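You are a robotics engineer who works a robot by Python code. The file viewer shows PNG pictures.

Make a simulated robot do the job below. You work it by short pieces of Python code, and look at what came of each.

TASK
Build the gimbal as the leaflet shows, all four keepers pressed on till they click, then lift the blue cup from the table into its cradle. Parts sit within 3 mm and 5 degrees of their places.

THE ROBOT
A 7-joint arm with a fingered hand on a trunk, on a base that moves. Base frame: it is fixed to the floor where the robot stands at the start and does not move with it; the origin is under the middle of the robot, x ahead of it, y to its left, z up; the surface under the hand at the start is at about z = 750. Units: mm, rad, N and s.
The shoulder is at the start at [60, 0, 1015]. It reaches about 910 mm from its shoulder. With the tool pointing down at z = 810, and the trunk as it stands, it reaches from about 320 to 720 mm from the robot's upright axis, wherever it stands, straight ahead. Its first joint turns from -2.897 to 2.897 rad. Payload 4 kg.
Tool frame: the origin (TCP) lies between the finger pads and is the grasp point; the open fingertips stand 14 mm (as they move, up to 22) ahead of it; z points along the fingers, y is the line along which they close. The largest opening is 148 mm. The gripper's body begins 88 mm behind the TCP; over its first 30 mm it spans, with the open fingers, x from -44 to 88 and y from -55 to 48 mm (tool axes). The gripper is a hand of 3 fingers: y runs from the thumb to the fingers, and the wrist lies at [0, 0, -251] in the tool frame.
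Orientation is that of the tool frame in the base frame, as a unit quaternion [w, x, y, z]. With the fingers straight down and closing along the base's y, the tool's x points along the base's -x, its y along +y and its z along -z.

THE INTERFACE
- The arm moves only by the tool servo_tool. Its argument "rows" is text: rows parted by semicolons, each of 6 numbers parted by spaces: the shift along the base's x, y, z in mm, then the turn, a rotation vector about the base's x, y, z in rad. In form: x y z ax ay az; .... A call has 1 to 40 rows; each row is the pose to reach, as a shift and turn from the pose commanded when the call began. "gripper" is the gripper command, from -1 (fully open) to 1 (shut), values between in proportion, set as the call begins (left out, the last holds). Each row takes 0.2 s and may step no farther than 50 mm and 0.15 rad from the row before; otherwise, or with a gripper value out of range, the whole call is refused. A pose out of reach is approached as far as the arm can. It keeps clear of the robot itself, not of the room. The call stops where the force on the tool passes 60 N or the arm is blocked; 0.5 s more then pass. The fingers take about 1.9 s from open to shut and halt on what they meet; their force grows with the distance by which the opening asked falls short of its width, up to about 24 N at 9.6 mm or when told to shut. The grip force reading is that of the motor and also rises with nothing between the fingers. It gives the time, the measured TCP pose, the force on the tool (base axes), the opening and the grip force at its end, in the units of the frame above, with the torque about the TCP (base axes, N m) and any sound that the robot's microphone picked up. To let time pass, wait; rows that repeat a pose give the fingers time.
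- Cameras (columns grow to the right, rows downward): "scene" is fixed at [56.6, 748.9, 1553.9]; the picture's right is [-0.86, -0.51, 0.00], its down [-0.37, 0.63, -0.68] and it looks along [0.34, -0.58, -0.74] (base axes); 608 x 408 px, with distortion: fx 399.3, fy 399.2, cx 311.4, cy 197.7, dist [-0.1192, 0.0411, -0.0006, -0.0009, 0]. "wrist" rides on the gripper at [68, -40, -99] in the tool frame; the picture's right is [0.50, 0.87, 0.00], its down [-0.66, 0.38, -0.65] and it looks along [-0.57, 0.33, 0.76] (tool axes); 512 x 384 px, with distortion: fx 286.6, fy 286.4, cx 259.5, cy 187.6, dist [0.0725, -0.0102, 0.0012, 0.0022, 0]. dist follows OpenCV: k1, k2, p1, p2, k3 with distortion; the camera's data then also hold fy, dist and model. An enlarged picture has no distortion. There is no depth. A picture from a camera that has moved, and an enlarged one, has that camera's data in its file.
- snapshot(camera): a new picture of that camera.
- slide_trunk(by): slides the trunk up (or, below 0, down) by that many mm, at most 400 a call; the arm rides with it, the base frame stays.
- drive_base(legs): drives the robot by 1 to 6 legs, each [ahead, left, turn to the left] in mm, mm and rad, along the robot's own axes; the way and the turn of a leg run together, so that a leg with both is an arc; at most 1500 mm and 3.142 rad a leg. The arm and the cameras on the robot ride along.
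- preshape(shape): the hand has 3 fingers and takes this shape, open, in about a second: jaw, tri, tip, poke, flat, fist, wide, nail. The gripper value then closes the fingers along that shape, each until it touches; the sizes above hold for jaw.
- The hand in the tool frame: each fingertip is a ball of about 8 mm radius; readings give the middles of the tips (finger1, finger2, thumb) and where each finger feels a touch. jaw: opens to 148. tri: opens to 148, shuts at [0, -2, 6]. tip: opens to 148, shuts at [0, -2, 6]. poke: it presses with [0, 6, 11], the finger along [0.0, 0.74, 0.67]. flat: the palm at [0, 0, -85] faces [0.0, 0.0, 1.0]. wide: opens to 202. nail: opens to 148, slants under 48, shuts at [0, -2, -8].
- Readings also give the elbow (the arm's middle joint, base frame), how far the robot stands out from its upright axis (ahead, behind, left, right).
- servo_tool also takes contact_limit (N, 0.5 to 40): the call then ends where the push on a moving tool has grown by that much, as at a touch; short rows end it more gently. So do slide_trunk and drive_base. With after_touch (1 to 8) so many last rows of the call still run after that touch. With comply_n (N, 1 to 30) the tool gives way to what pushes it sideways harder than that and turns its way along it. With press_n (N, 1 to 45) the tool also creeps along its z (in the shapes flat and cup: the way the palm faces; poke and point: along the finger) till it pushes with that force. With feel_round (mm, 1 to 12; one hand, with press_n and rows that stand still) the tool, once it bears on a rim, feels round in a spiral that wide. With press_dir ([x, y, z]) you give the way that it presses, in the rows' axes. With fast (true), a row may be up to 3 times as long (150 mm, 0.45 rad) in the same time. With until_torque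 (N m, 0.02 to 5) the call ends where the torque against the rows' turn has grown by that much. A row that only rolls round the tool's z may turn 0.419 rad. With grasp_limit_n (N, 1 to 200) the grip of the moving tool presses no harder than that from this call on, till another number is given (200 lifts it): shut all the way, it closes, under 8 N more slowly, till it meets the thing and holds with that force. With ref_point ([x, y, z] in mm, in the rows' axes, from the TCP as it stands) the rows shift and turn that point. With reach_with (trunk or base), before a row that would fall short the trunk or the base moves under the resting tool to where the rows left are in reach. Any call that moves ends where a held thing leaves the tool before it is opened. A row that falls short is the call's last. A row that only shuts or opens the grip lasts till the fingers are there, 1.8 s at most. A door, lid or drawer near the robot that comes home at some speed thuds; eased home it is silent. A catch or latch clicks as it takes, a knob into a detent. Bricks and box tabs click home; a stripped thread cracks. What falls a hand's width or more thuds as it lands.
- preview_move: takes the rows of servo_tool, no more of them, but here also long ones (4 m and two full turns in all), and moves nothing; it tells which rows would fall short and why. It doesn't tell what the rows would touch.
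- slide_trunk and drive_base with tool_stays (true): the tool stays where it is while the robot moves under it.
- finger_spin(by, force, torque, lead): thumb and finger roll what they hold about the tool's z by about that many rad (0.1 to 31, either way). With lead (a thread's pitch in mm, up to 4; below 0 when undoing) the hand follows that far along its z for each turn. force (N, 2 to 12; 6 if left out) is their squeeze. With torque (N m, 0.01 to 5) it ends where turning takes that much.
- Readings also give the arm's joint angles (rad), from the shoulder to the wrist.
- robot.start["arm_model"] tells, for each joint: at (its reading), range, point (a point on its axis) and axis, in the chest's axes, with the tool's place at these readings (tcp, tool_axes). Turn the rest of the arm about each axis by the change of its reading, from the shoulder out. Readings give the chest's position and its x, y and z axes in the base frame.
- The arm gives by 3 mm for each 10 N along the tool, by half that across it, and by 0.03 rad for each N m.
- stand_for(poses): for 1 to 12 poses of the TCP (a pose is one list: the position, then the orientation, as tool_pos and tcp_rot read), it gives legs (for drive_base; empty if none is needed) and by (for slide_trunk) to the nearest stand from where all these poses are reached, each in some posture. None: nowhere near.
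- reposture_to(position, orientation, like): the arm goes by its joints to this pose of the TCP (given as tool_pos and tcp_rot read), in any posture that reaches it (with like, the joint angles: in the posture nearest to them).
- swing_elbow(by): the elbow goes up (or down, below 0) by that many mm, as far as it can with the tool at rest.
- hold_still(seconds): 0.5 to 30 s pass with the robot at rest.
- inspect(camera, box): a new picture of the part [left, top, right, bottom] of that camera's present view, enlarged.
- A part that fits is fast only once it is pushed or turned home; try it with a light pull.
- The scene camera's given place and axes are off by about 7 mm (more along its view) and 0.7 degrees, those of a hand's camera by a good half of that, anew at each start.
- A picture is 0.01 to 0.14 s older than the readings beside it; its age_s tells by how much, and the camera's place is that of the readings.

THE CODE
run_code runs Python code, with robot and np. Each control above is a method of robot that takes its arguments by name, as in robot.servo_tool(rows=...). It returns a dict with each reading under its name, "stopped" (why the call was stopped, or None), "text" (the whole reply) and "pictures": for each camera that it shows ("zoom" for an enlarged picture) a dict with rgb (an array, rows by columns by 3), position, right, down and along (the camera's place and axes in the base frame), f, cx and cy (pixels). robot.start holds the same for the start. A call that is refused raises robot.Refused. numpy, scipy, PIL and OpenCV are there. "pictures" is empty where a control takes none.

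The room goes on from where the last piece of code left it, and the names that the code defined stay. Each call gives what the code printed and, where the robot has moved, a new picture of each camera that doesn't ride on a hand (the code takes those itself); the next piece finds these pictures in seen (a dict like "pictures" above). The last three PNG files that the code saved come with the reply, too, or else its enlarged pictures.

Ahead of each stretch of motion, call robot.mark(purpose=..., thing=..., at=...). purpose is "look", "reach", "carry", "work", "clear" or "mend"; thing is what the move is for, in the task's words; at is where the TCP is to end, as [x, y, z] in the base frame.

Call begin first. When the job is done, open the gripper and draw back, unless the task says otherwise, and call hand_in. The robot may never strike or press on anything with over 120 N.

Request:
begin()

```text
The code runs in /workdir/runs/start0.
t: 0.0
tool_pos: [377.8, 191.3, 997.0]
tcp_rot: [0.0, 0.0, 1.0, 0.0]
contact_force: [-0.2, -0.1, -0.5]
moment: [0.02, 0.03, -0.02]
finger_gap: 147.9
finger_force: 0.0
shape: jaw
fingertips: [[71.1, 40.2, 5.6], [-70.9, 41.1, 5.4], [0.2, -81.7, 6.7]]
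joint angles: [-0.574, 0.072, -0.035, 1.922, 0.002, 1.147, -1.033]
elbow: [112.4, 32.3, 1346.0]
trunk travel left (down, up): [-450.0, 140.0]
robot x, y, heading: [-0.7, 0.2, 0.0]
stands out: [460.0, 285.0, 328.0, 261.0]
chest position: [0.5, -0.6, 1014.9]
chest axes: [[1.0, 0.0, 0.0], [0.0, 1.0, -0.0001], [0.0, 0.0001, 1.0]]
at 0 s; pictures: scene
```

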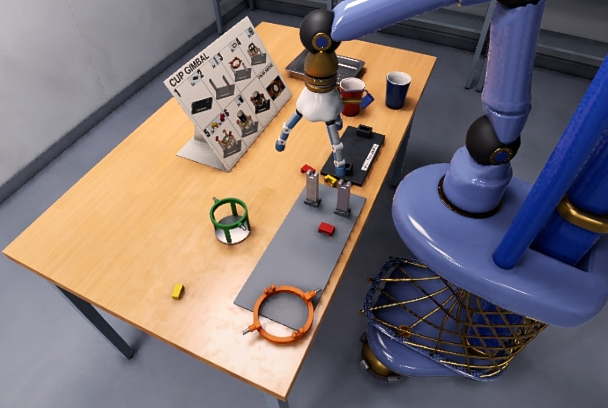

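```python
from PIL import Image
import cv2
print(robot.start.keys())
print(robot.start['arm_model'])
def save(p,name,scale=1):
    im=Image.fromarray(p['rgb'])
    if scale!=1: im=im.resize((int(im.width*scale),int(im.height*scale)),Image.LANCZOS)
    im.save(name)
r=robot.inspect(camera='scene',box=[155,10,305,175])
print(r['text']); z=r['pictures']['zoom']; print({k:(v if k!='rgb' else v.shape) for k,v in z.items()})
save(z,'leaf.png',2)
w=robot.snapshot(camera='wrist'); print(w['text'])
w0=w['pictures']['wrist']; print({k:(v if k!='rgb' else v.shape) for k,v in w0.items()})
save(w0,'w0.png',2)
```

```text
dict_keys(['stopped', 'text', 't', 'tool_pos', 'tcp_rot', 'contact_force', 'moment', 'finger_gap', 'finger_force', 'shape', 'fingertips', 'joint angles', 'elbow', 'trunk travel left (down, up)', 'robot x, y, heading', 'stands out', 'chest position', 'chest axes', 'pictures', 'arm_model'])
{'at': [-0.57491, 0.07208, -0.03526, 1.92213, 0.00262, 1.1472, -1.03254], 'range': [[-2.86234, 2.86234], [-1.46608, 2.05949], [-2.56563, 2.56563], [0.03491, 2.56563], [-2.86234, 2.86234], [-2.00713, 2.00713], [-3.00197, 3.00197]], 'point': [[60.0, -0.1, -161.7], [60.0, -0.1, 0.2], [66.1, 3.8, 100.9], [111.6, 31.7, 333.3], [205.4, 87.9, 324.1], [377.5, 190.7, 233.7], [377.5, 190.7, 163.7]], 'axis': [[0.0, 0.0001, -1.0], [-0.5437, 0.8393, 0.0001], [0.0604, 0.0391, 0.9974], [-0.5138, 0.8579, -0.0025], [0.7827, 0.4676, -0.4108], [-0.5129, 0.8585, -0.0001], [0.0003, 0.0001, -1.0]], 'slides': [False, False, False, False, False, False, False], 'tcp': [377.6, 190.8, -16.9], 'tool_axes': [[-1.0, -0.0003, -0.0003], [-0.0003, 1.0, 0.0001], [0.0003, 0.0001, -1.0]]}
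2.37 times; it has an f, cx and cy of its own
{'position': array([  56.6,  748.9, 1553.9]), 'right': array([-0.8618, -0.5073,  0.    ]), 'down': array([-0.3731,  0.6339, -0.6775]), 'along': array([ 0.3437, -0.5838, -0.7355]), 'f': 946.6, 'cx': 504.4, 'cy': 463.4, 'age_s': 0.074, 'rgb': (410, 608, 3)}
taken
{'position': array([ 309.8,  152.1, 1095.7]), 'right': array([-5.004e-01,  8.658e-01, -7.000e-04]), 'down': array([0.6555, 0.3795, 0.6529]), 'along': array([ 0.5655,  0.3262, -0.7575]), 'f': 286.6, 'cx': 259.5, 'cy': 187.6, 'fy': 286.4, 'dist': array([ 0.0725, -0.0102,  0.0012,  0.0022,  0.    ]), 'model': 'radial', 'age_s': 0.032, 'rgb': (384, 512, 3)}
at 0 s; pictures: leaf.png, w0.png
```

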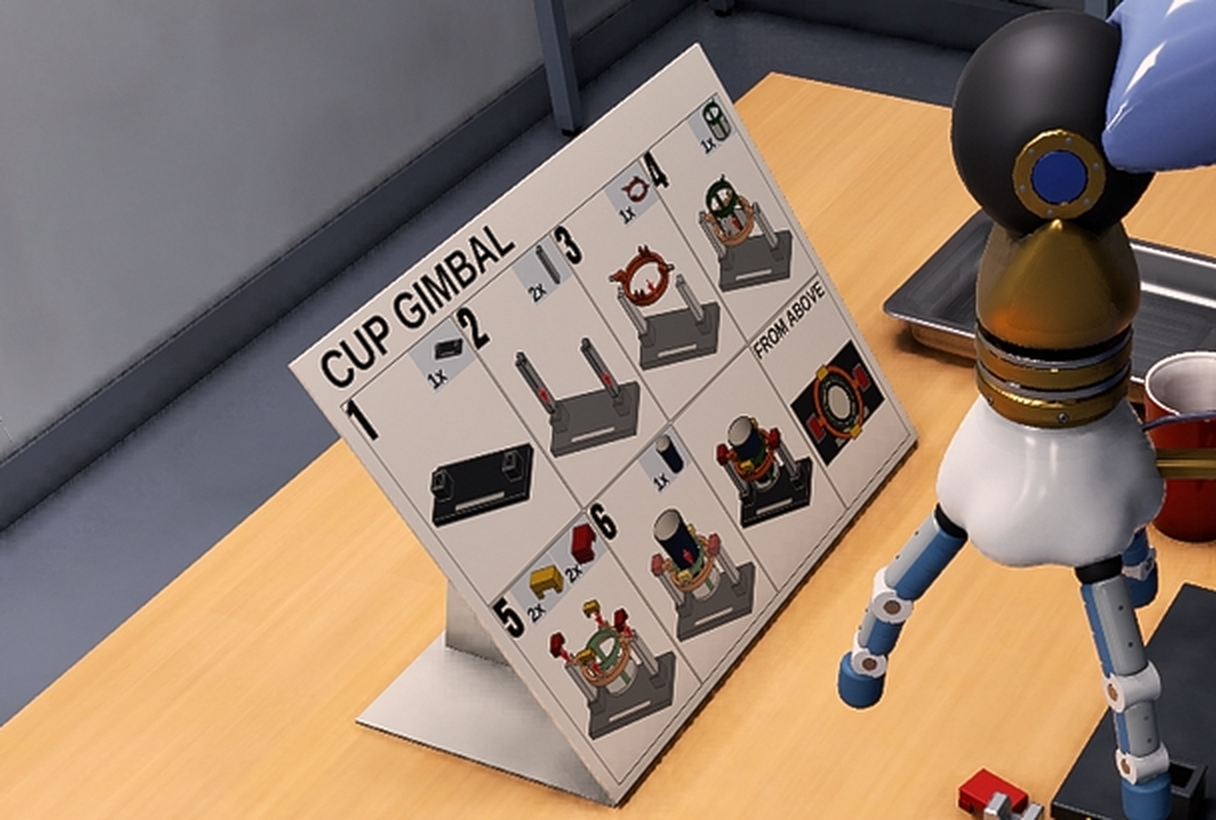

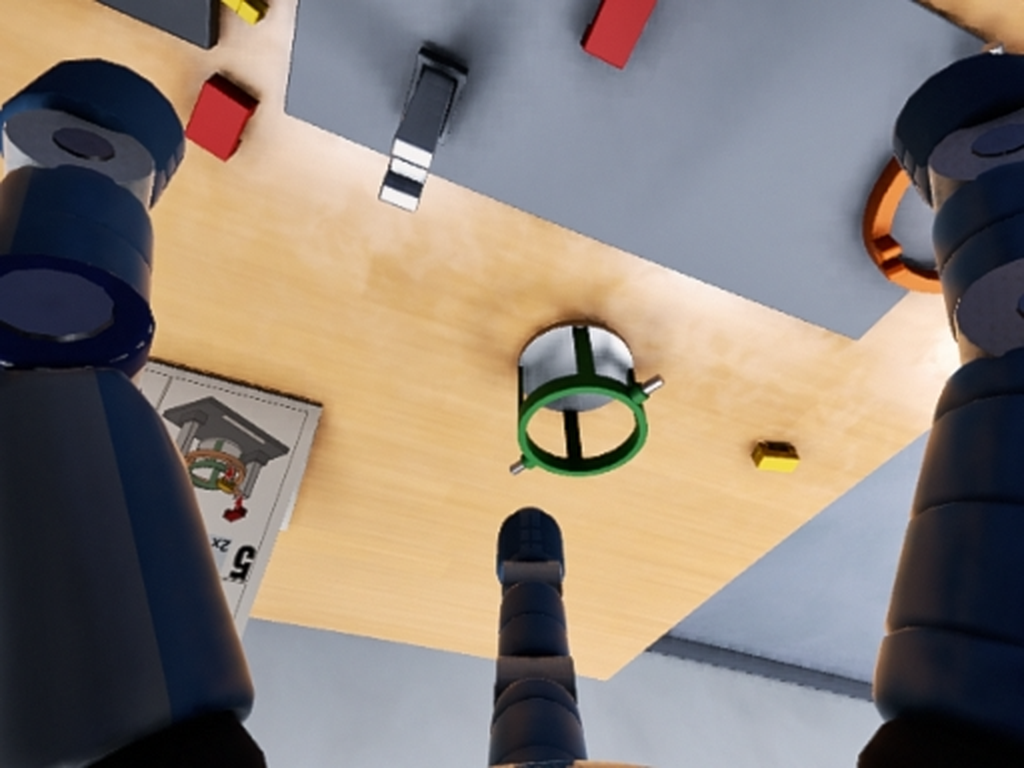

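```python
def zoom(cam,cx,cy,k=6):
    W,H=(608,408) if cam=='scene' else (512,384)
    w=W/k/2;h=H/k/2
    r=robot.inspect(camera=cam,box=[cx-w,cy-h,cx+w,cy+h])
    return r['pictures']['zoom']
L=[]
for i,(cx,cy) in enumerate([(205,90),(245,55),(225,135)]):
    z=zoom('scene',cx,cy); L.append(z); save(z,f'l{i}.png',2)
    print({k:(v if k!='rgb' else v.shape) for k,v in z.items()})
```

```text
{'position': array([  56.6,  748.9, 1553.9]), 'right': array([-0.8618, -0.5073,  0.    ]), 'down': array([-0.3731,  0.6339, -0.6775]), 'along': array([ 0.3437, -0.5838, -0.7355]), 'f': 2270.5, 'cx': 923.4, 'cy': 830.9, 'age_s': 0.074, 'rgb': (410, 608, 3)}
{'position': array([  56.6,  748.9, 1553.9]), 'right': array([-0.8618, -0.5073,  0.    ]), 'down': array([-0.3731,  0.6339, -0.6775]), 'along': array([ 0.3437, -0.5838, -0.7355]), 'f': 2250.7, 'cx': 688.5, 'cy': 1027.7, 'age_s': 0.074, 'rgb': (410, 608, 3)}
{'position': array([  56.6,  748.9, 1553.9]), 'right': array([-0.8618, -0.5073,  0.    ]), 'down': array([-0.3731,  0.6339, -0.6775]), 'along': array([ 0.3437, -0.5838, -0.7355]), 'f': 2334.6, 'cx': 816.9, 'cy': 576.8, 'age_s': 0.074, 'rgb': (410, 608, 3)}
at 0 s; pictures: l0.png, l1.png, l2.png
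```

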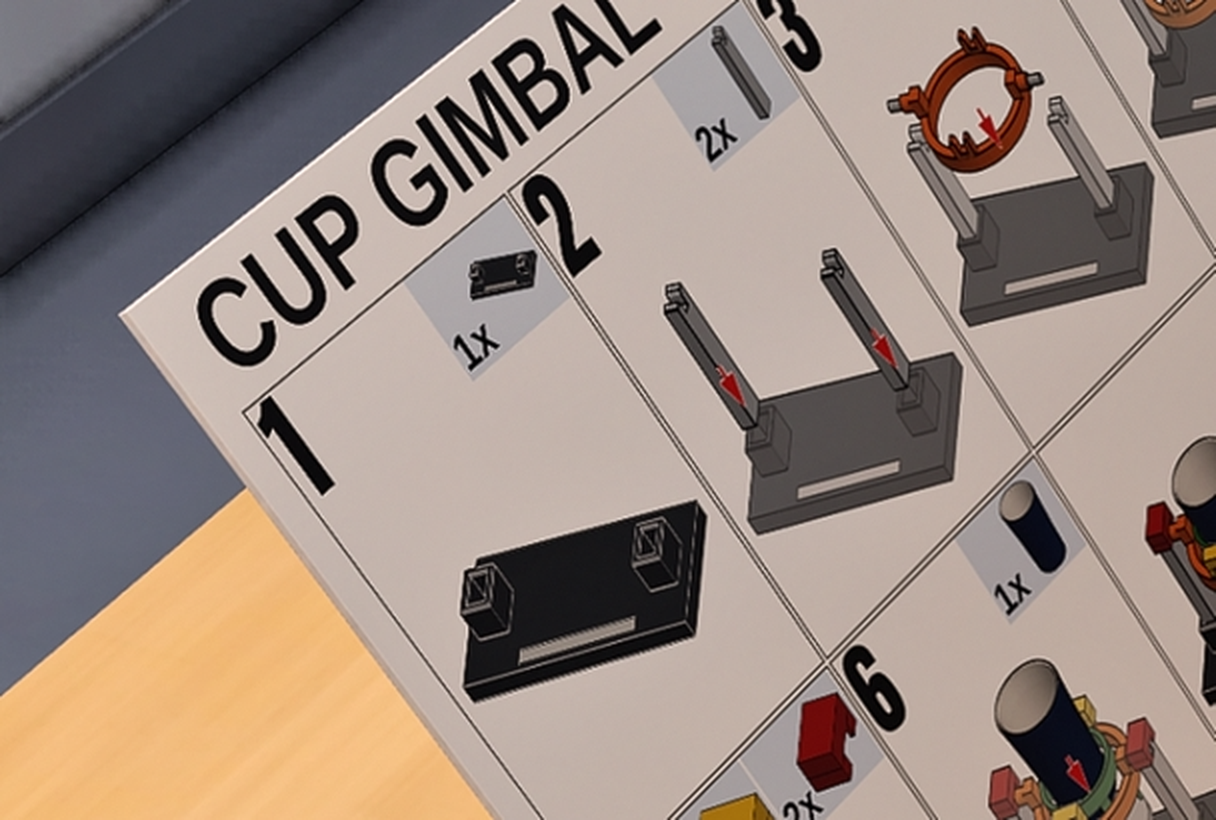

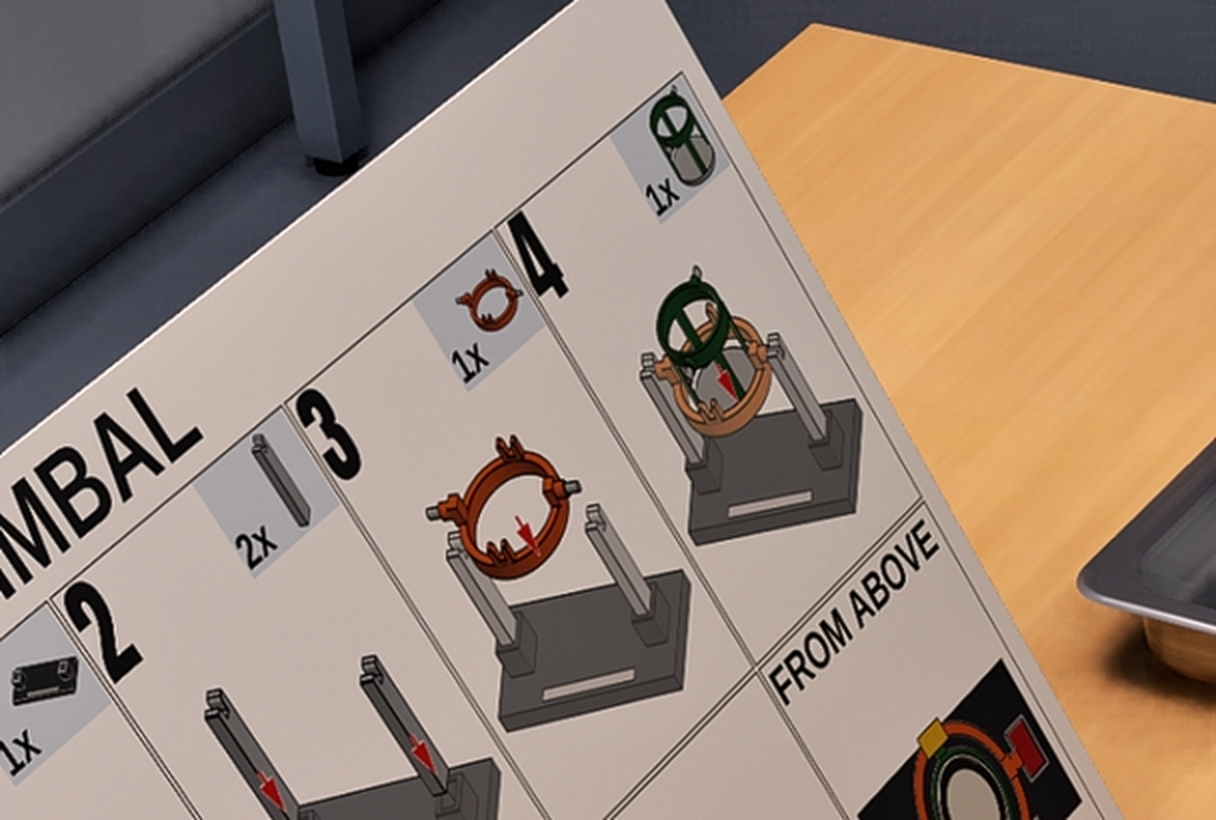

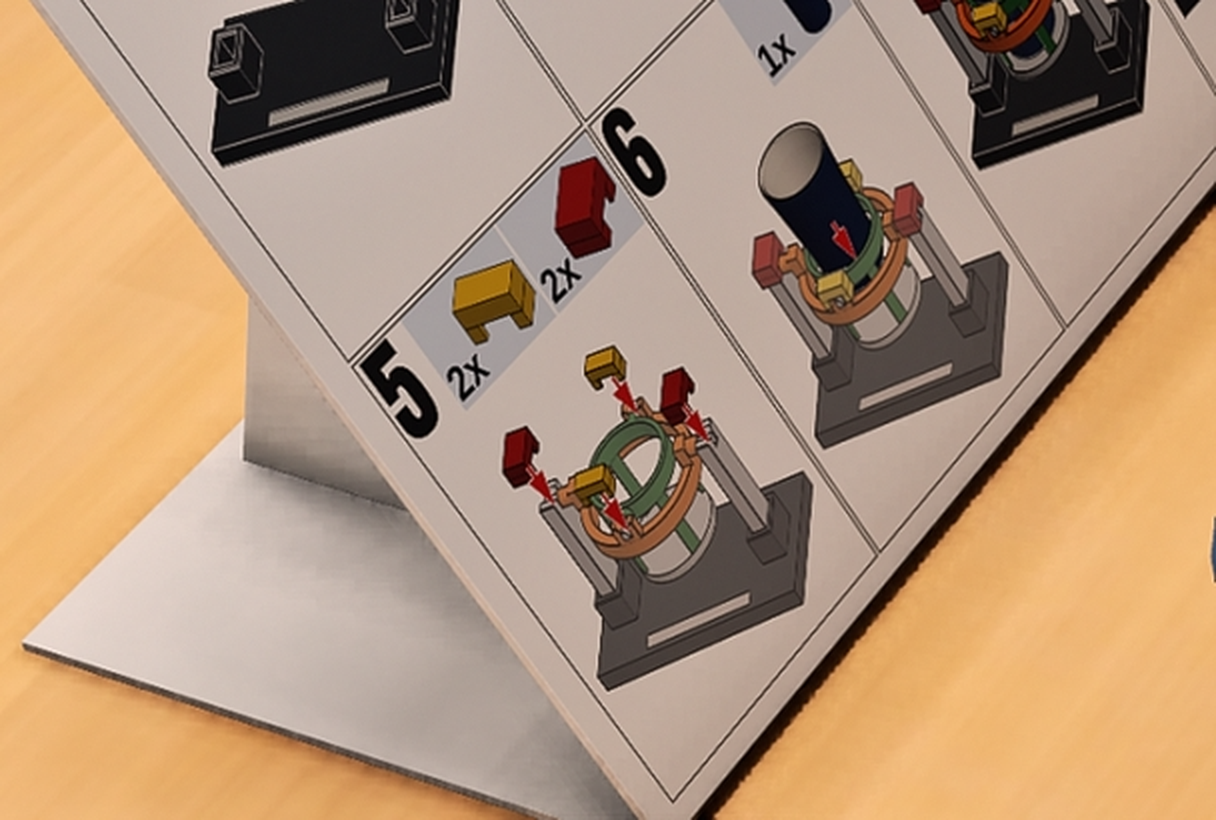

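```python
Z={}
for n,(cx,cy) in dict(fin=(265,100),posts=(328,195),base=(355,150)).items():
    z=zoom('scene',cx,cy); Z[n]=z; save(z,f'{n}.png',2)
```

```text
at 0 s; pictures: fin.png, posts.png, base.png
```

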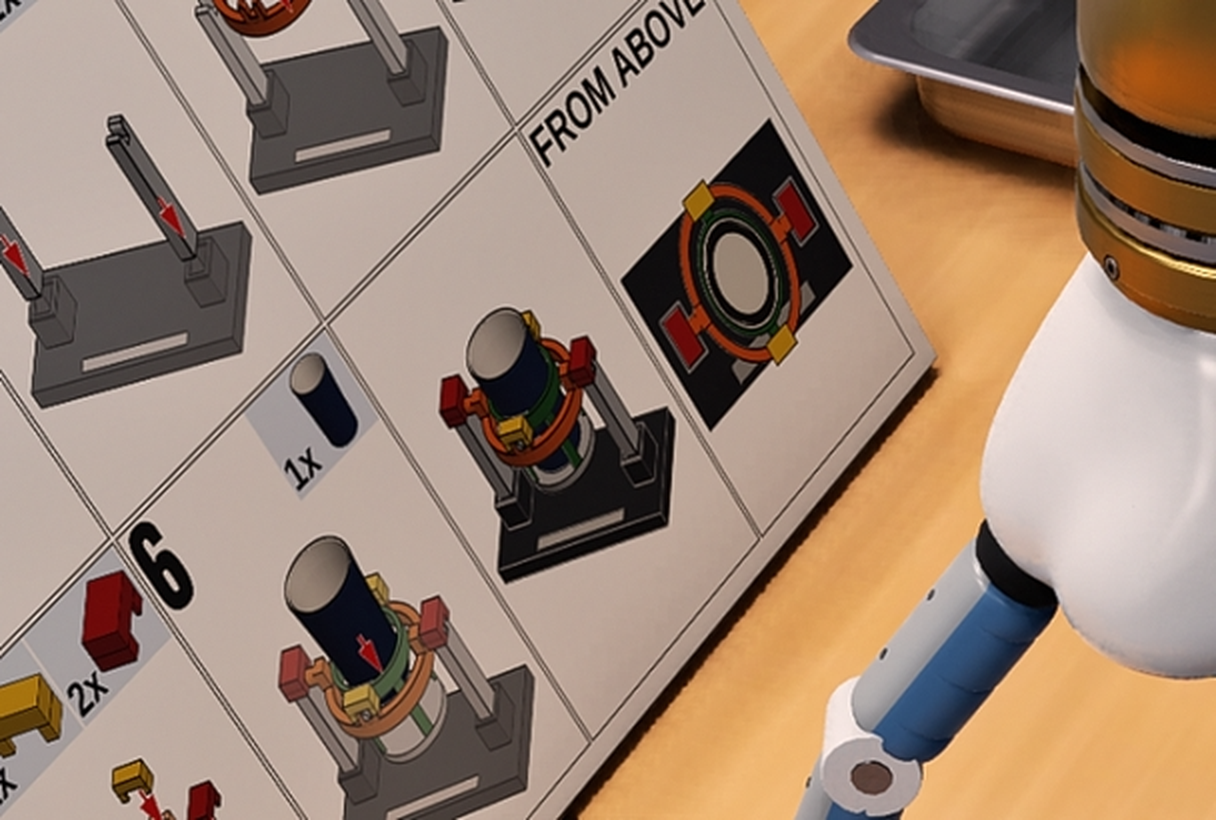

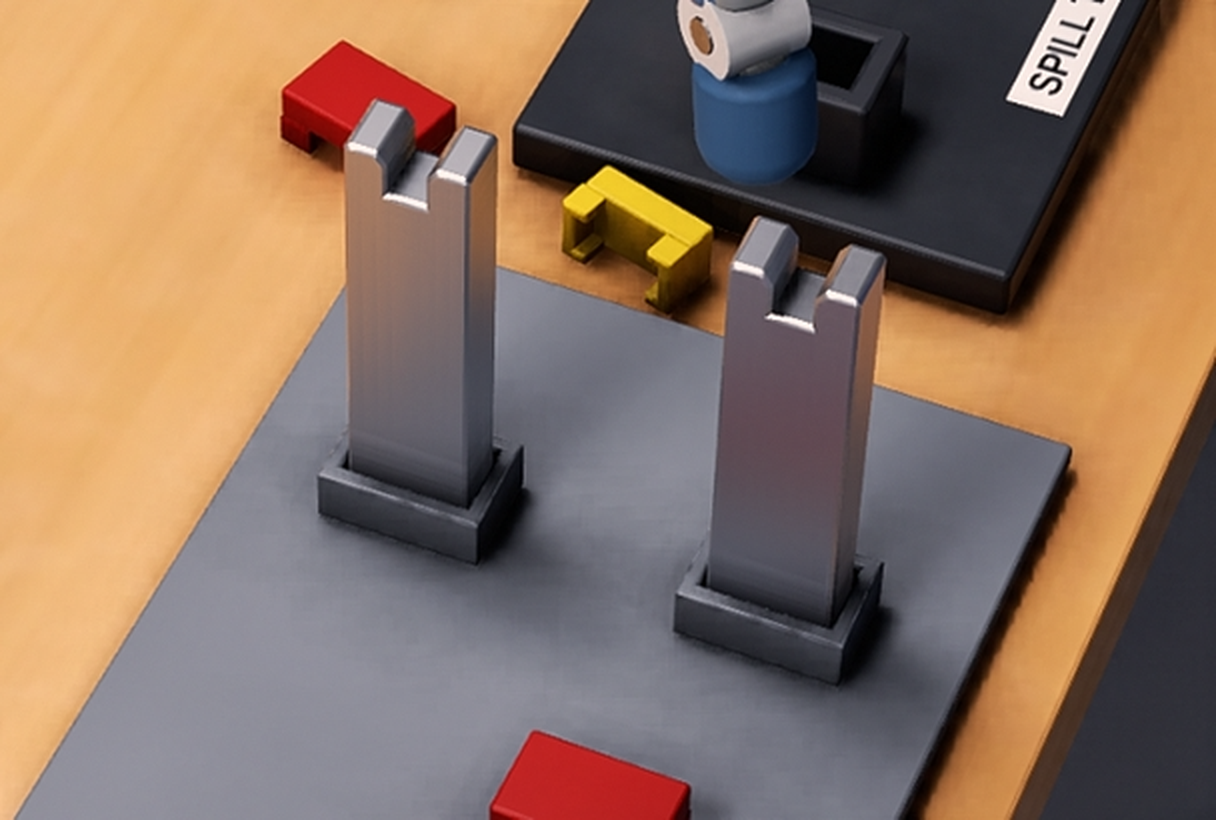

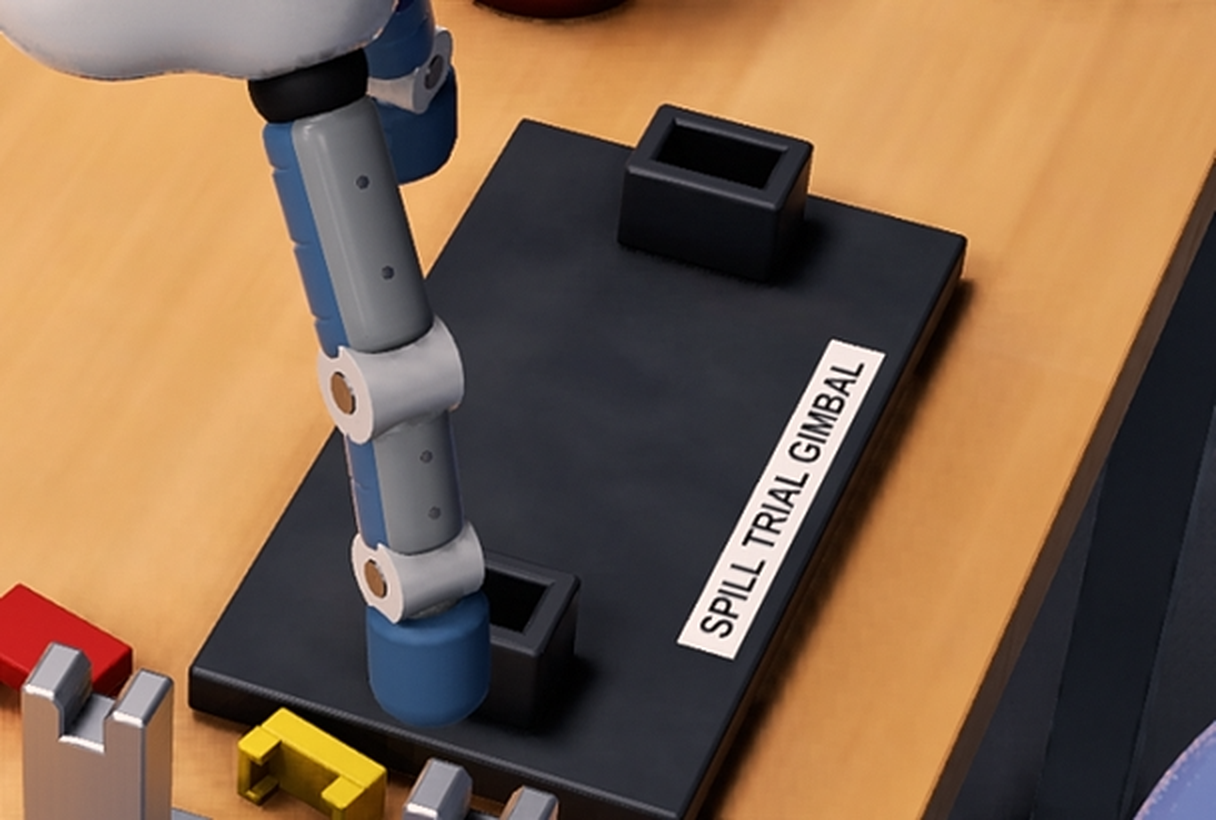

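```python
for n,(cx,cy) in dict(ring=(283,313),cradle=(229,220),cups=(375,95)).items():
    z=zoom('scene',cx,cy); Z[n]=z; save(z,f'{n}.png',2)
```

```text
at 0 s; pictures: ring.png, cradle.png, cups.png
```

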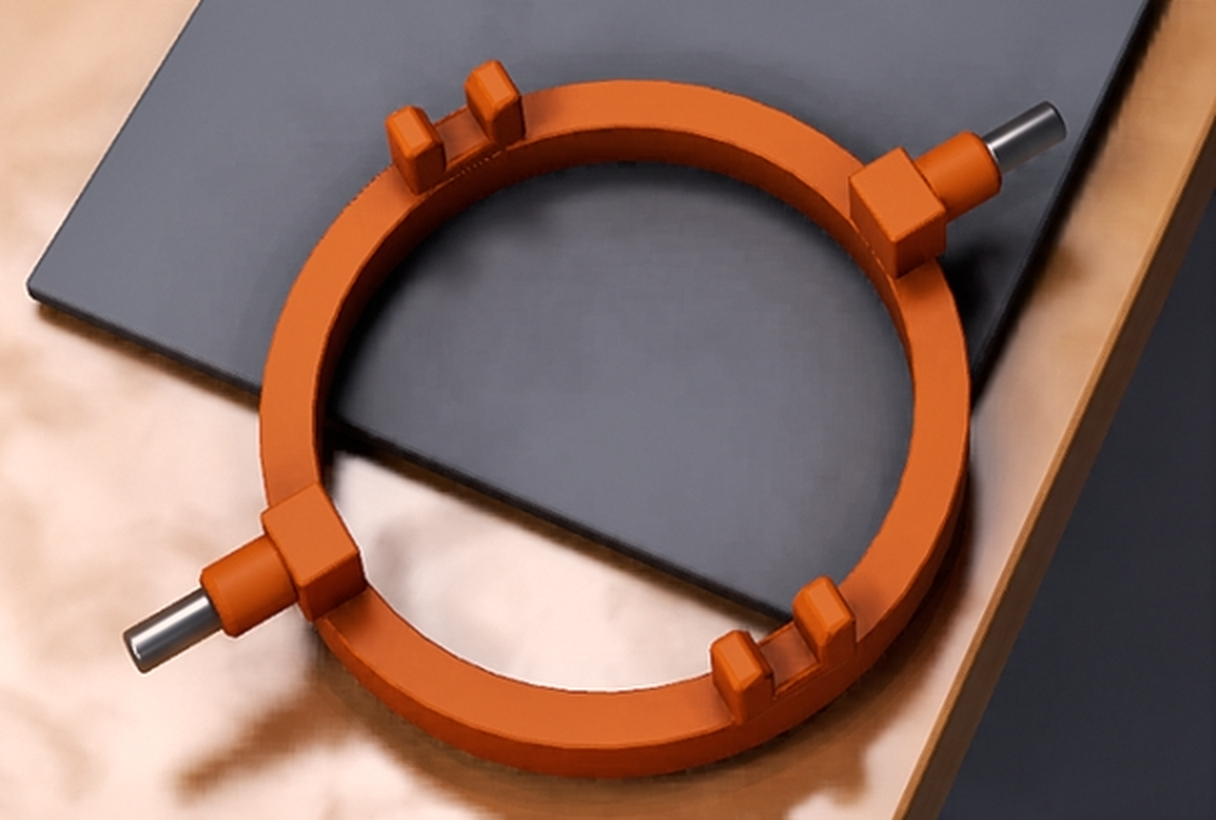

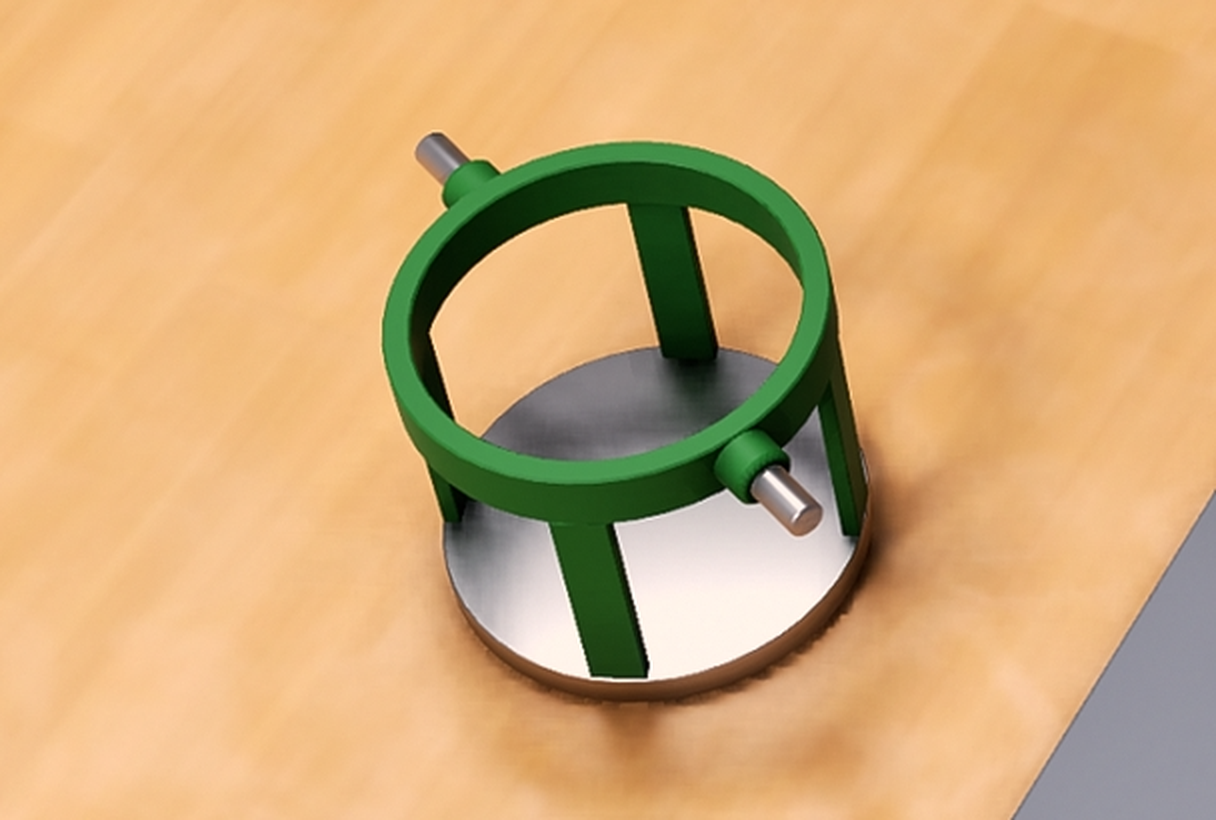

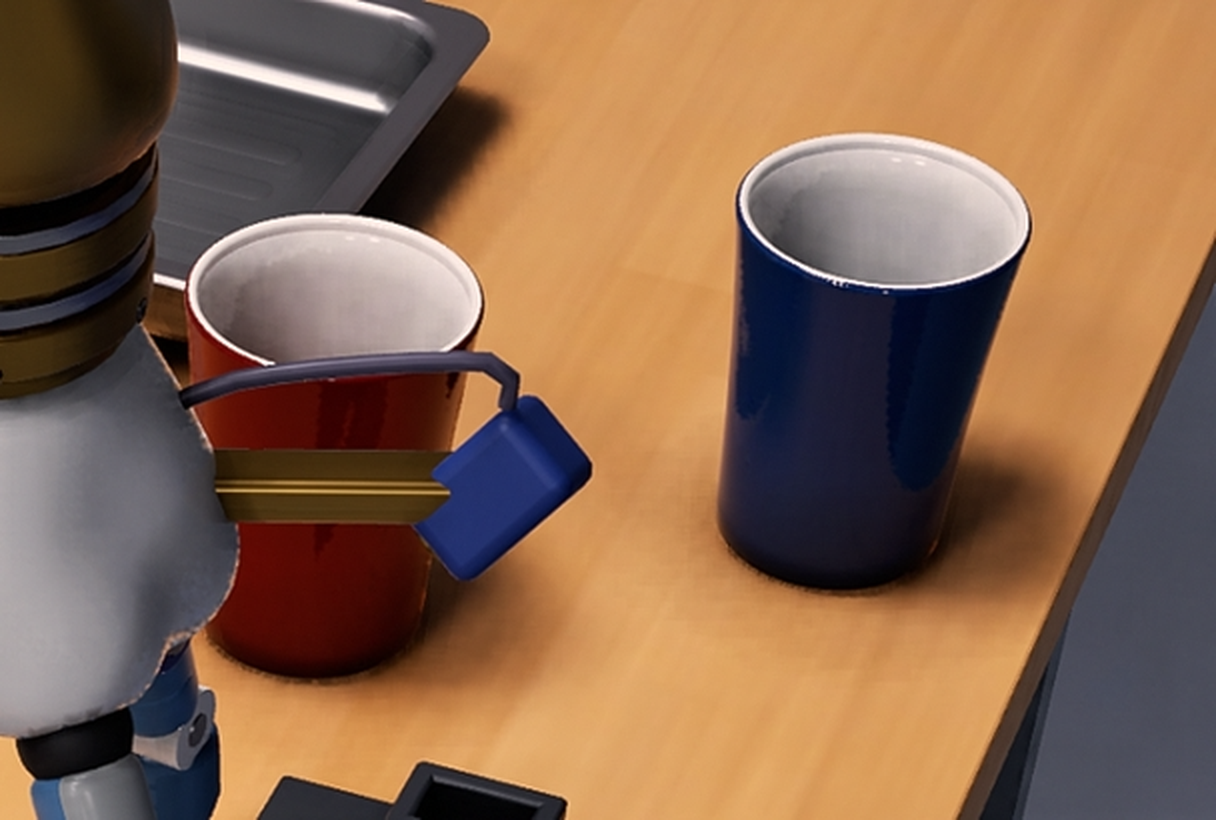

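```python
for n,(cx,cy) in dict(y2=(178,291),r2=(326,225)).items():
    z=zoom('scene',cx,cy); Z[n]=z; save(z,f'{n}.png',2)
z=zoom('wrist',160,64,3); Z['w_a']=z; save(z,'w_a.png',2)
```

```text
at 0 s; pictures: y2.png, r2.png, w_a.png
```

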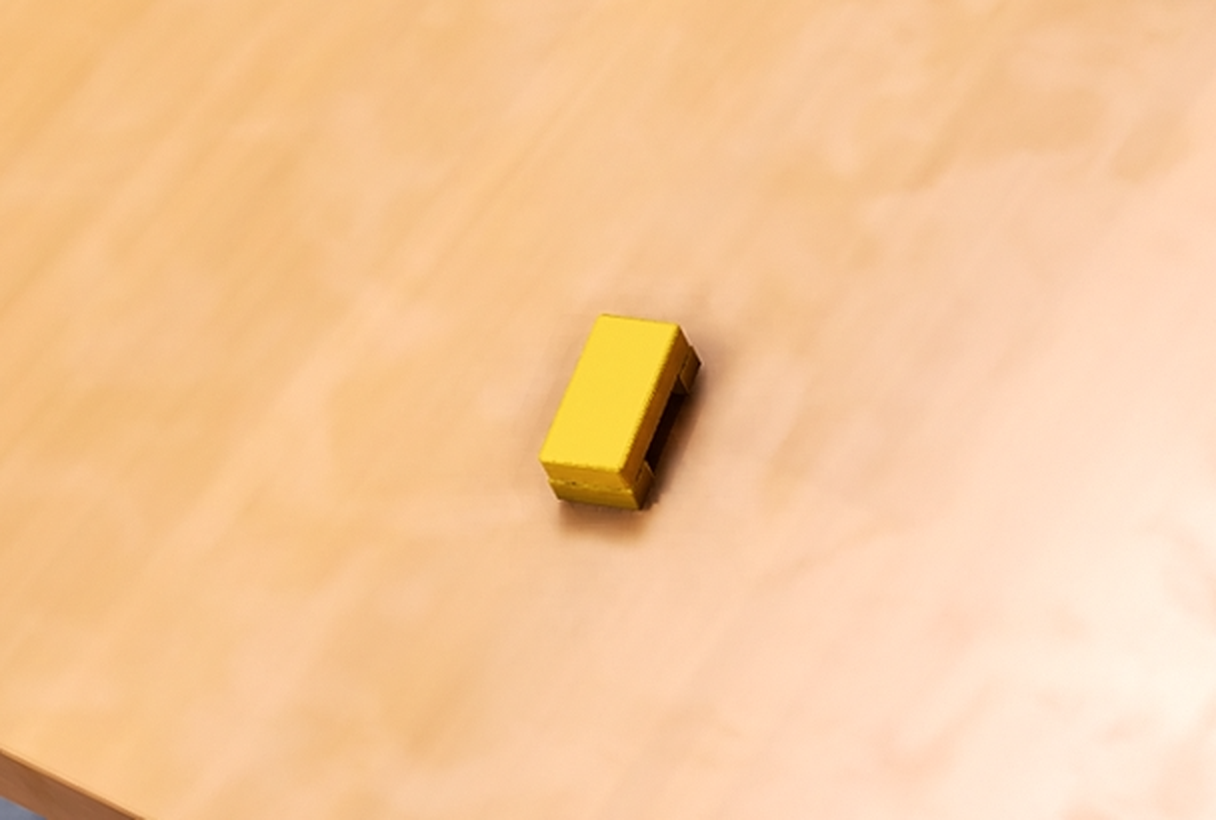

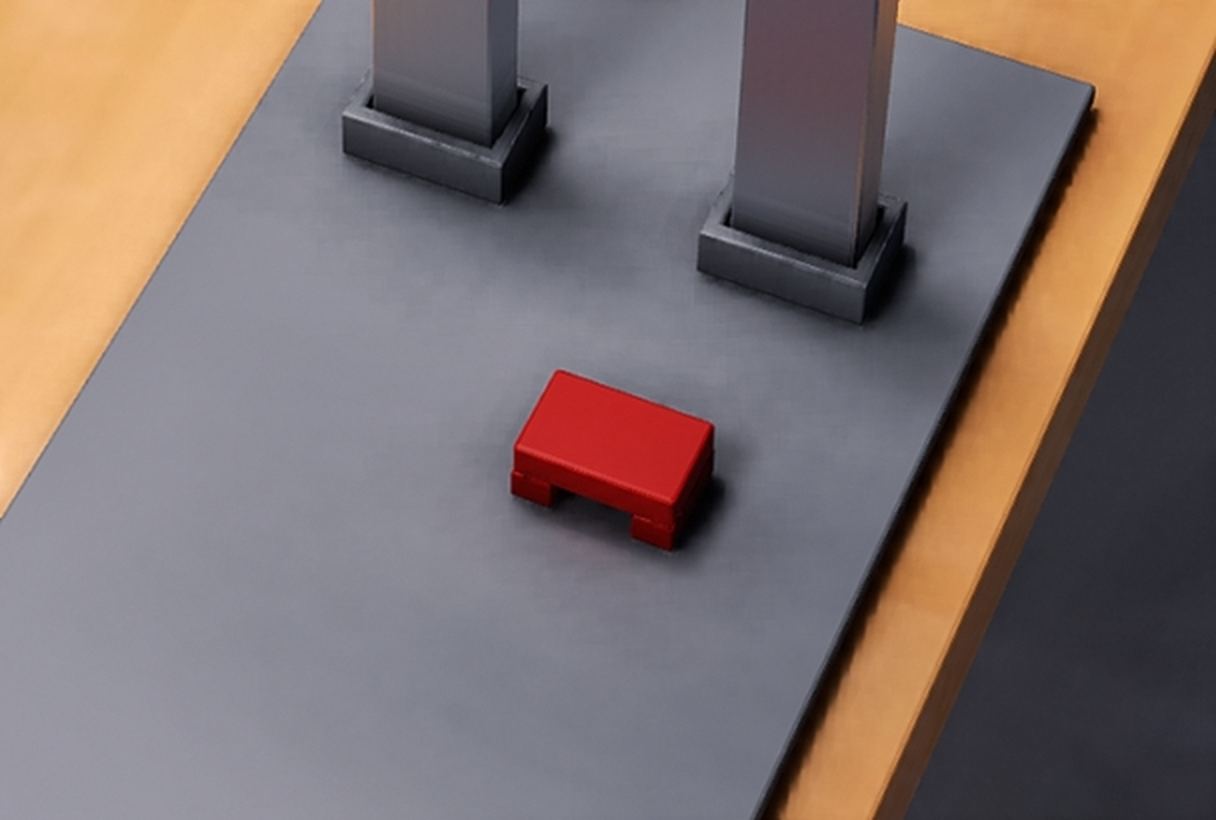

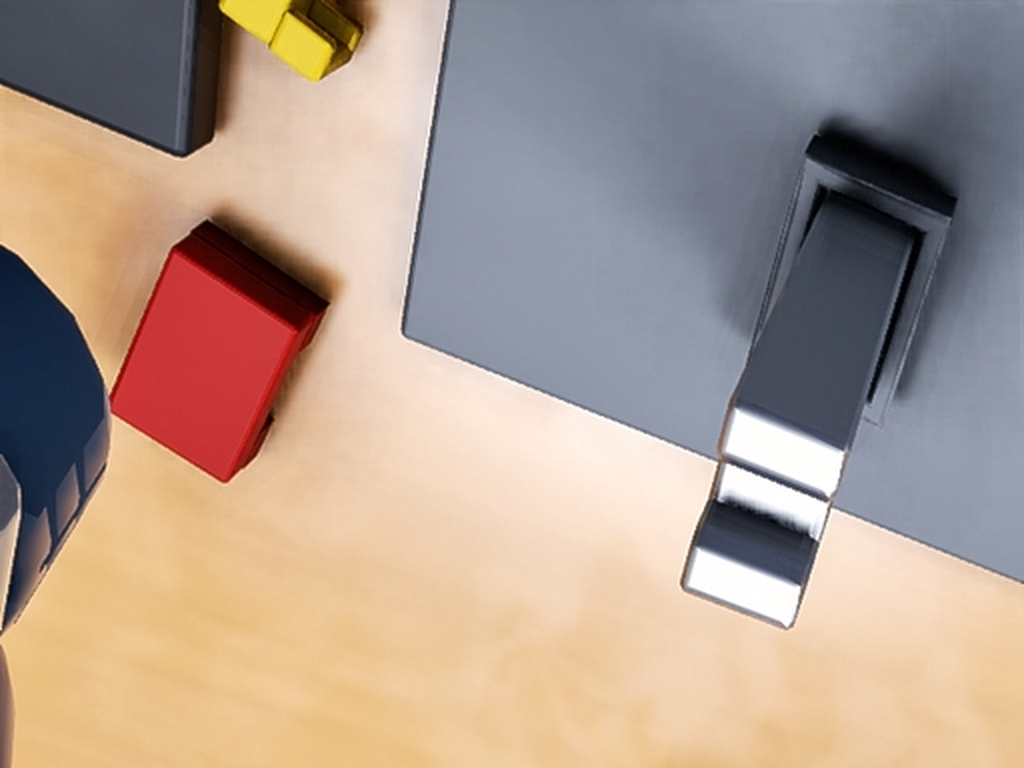

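```python
from scipy.spatial.transform import Rotation as Rot
from scipy.optimize import least_squares
np.set_printoptions(precision=2,suppress=True,linewidth=150)
def camR(p): 
    M=np.array([p['right'],p['down'],p['along']],float).T
    U,_,Vt=np.linalg.svd(M); return U@Vt
def ray(p,u,v,s=2):
    u=(u+0.5)/s-0.5; v=(v+0.5)/s-0.5
    if 'dist' in p and p['dist'] is not None and np.any(p['dist']):
        K=np.array([[p['f'],0,p['cx']],[0,p.get('fy',p['f']),p['cy']],[0,0,1.]])
        x,y=cv2.undistortPoints(np.array([[[u,v]]],float),K,np.array(p['dist'],float))[0,0]
    else:
        x,y=(u-p['cx'])/p['f'],(v-p['cy'])/p.get('fy',p['f'])
    d=camR(p)@np.array([x,y,1.]); return np.array(p['position'],float),d/np.linalg.norm(d)
def hit(p,u,v,z,s=2):
    o,d=ray(p,u,v,s); return o+d*(z-o[2])/d[2]
def proj(p,X,s=2):
    X=np.atleast_2d(np.array(X,float)); c=(X-p['position'])@camR(p)
    x=c[:,0]/c[:,2];y=c[:,1]/c[:,2]
    if 'dist' in p and p['dist'] is not None and np.any(p['dist']):
        k1,k2,p1,p2,k3=p['dist']; r2=x*x+y*y; g=1+k1*r2+k2*r2*r2+k3*r2**3
        x,y=x*g+2*p1*x*y+p2*(r2+2*x*x), y*g+p1*(r2+2*y*y)+2*p2*x*y
    uv=np.c_[x*p['f']+p['cx'],y*p.get('fy',p['f'])+p['cy']]
    return (uv+0.5)*s-0.5
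def tri(rays):
    A=np.zeros((3,3));b=np.zeros(3)
    for o,d in rays:
        M=np.eye(3)-np.outer(d,d);A+=M;b+=M@o
    X=np.linalg.solve(A,b)
    return X,[round(float(np.linalg.norm(np.cross(X-o,d))),2) for o,d in rays]
print('mat corner',tri([ray(Z['ring'],28,287),ray(w0,858,338)]))
print('base corner top',tri([ray(Z['posts'],514,126),ray(Z['w_a'],182,155)]))
print('red1 corner',tri([ray(Z['posts'],282,92),ray(Z['w_a'],227,482)]))
print('red1 corner',tri([ray(Z['posts'],343,41),ray(Z['w_a'],110,408)]))
print('holder corner',tri([ray(Z['posts'],477,527),ray(Z['w_a'],951,219)]))
print('post top',tri([ray(Z['posts'],350,143),ray(Z['w_a'],793,625)]))
print('green pin',tri([ray(Z['cradle'],806,519),ray(w0,661,380)]))
print('green pin2',tri([ray(Z['cradle'],428,141),ray(w0,513,471)]))
for n,pts,z in [('base',[(189,668),(524,119),(966,238),(684,815)],762),('base',[(664,104),(813,143),(777,207),(625,168)],790),
  ('posts',[(319,476),(477,527),(524,445),(675,594),(841,645),(884,562)],765),('ring',[(133,652),(1057,118)],775),('cups',[(738,195),(1031,228),(870,133),(900,290)],850),('y2',[(603,315),(681,324),(621,473),(541,460)],765),('r2',[(557,371),(714,424),(675,505),(514,447)],770)]:
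    print(n,z); print(np.array([hit(Z[n],u,v,z) for u,v in pts]))
```

```text
mat corner (array([408.8 , 479.9 , 769.12]), [2.84, 2.84])
base corner top (array([429.21,  66.74, 814.12]), [1.4, 1.4])
red1 corner (array([479.89,  80.8 , 809.34]), [3.73, 3.73])
red1 corner (array([474.08,  63.64, 814.28]), [3.6, 3.6])
holder corner (array([382.91, 166.18, 802.72]), [0.1, 0.1])
post top (array([411.07, 165.39, 897.88]), [2.59, 2.59])
green pin (array([469.29, 341.32, 834.37]), [3.55, 3.55])
green pin2 (array([591.58, 305.24, 836.19]), [6.97, 6.97])
base 762
[[ 457.27   18.59  762.  ]
 [ 485.77 -216.64  762.  ]
 [ 361.1  -230.06  762.  ]
 [ 332.29    3.07  762.  ]]
base 790
[[ 441.62 -207.08  790.  ]
 [ 400.66 -211.74  790.  ]
 [ 397.47 -182.47  790.  ]
 [ 438.47 -177.21  790.  ]]
posts 765
[[437.19 141.61 765.  ]
 [399.19 136.92 765.  ]
 [402.38 110.21 765.  ]
 [352.17 131.95 765.  ]
 [314.32 126.58 765.  ]
 [317.02 100.49 765.  ]]
ring 775
[[350.4  527.53 775.  ]
 [263.34 355.52 775.  ]]
cups 850
[[ 449.62 -421.86  850.  ]
 [ 369.98 -447.86  850.  ]
 [ 429.81 -473.81  850.  ]
 [ 390.04 -397.83  850.  ]]
y2 765
[[555.05 507.74 765.  ]
 [540.39 501.44 765.  ]
 [527.75 531.51 765.  ]
 [542.98 537.27 765.  ]]
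r2 770
[[357.8  185.11 770.  ]
 [322.37 180.86 770.  ]
 [319.23 203.79 770.  ]
 [355.49 207.46 770.  ]]
at 0 s; pictures: none, as the robot has not moved
```

```python
from PIL import ImageDraw
def qR(q): return Rot.from_quat([q[1],q[2],q[3],q[0]]).as_matrix()
st=robot.start
def tips_world(r): return np.array(r['tool_pos'])+np.array(r['fingertips'])@qR(r['tcp_rot']).T
def draw(p,name,pts=None,lines=None,s=2,circ=None,grid=False):
    im=Image.fromarray(p['rgb']); im=im.resize((int(im.width*s),int(im.height*s)),Image.LANCZOS); d=ImageDraw.Draw(im)
    if pts is not None and len(pts):
        for i,(u,v) in enumerate(proj(p,pts,s)):
            d.line([u-5,v,u+5,v],fill=(0,255,0)); d.line([u,v-5,u,v+5],fill=(0,255,0))
    for ln in lines or []:
        uv=proj(p,ln,s); d.line([tuple(x) for x in uv],fill=(0,255,255),width=1)
    for X,rad in circ or []:
        dd=np.array(X)-p['position']; dd/=np.linalg.norm(dd); a=np.cross(dd,[0,0,1.]);a/=np.linalg.norm(a);b=np.cross(dd,a)
        t=np.linspace(0,2*np.pi,50); uv=proj(p,np.array(X)+rad*(np.outer(np.cos(t),a)+np.outer(np.sin(t),b)),s); d.line([tuple(x) for x in uv],fill=(255,0,255),width=1)
    im.save(name)
T=tips_world(st); print(T)
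Z['hand0']=zoom('scene',312,130,4)
draw(Z['hand0'],'a.png',T,circ=[(t,8) for t in T])
draw(w0,'b.png',T,circ=[(t,8) for t in T])
Z['w_f2']=zoom('wrist',265,270,4)
draw(Z['w_f2'],'c.png',T,circ=[(t,8) for t in T])
```

```text
[[306.7 231.5 991.4]
 [448.7 232.4 991.6]
 [377.6 109.6 990.3]]
at 0 s; pictures: a.png, b.png, c.png
```

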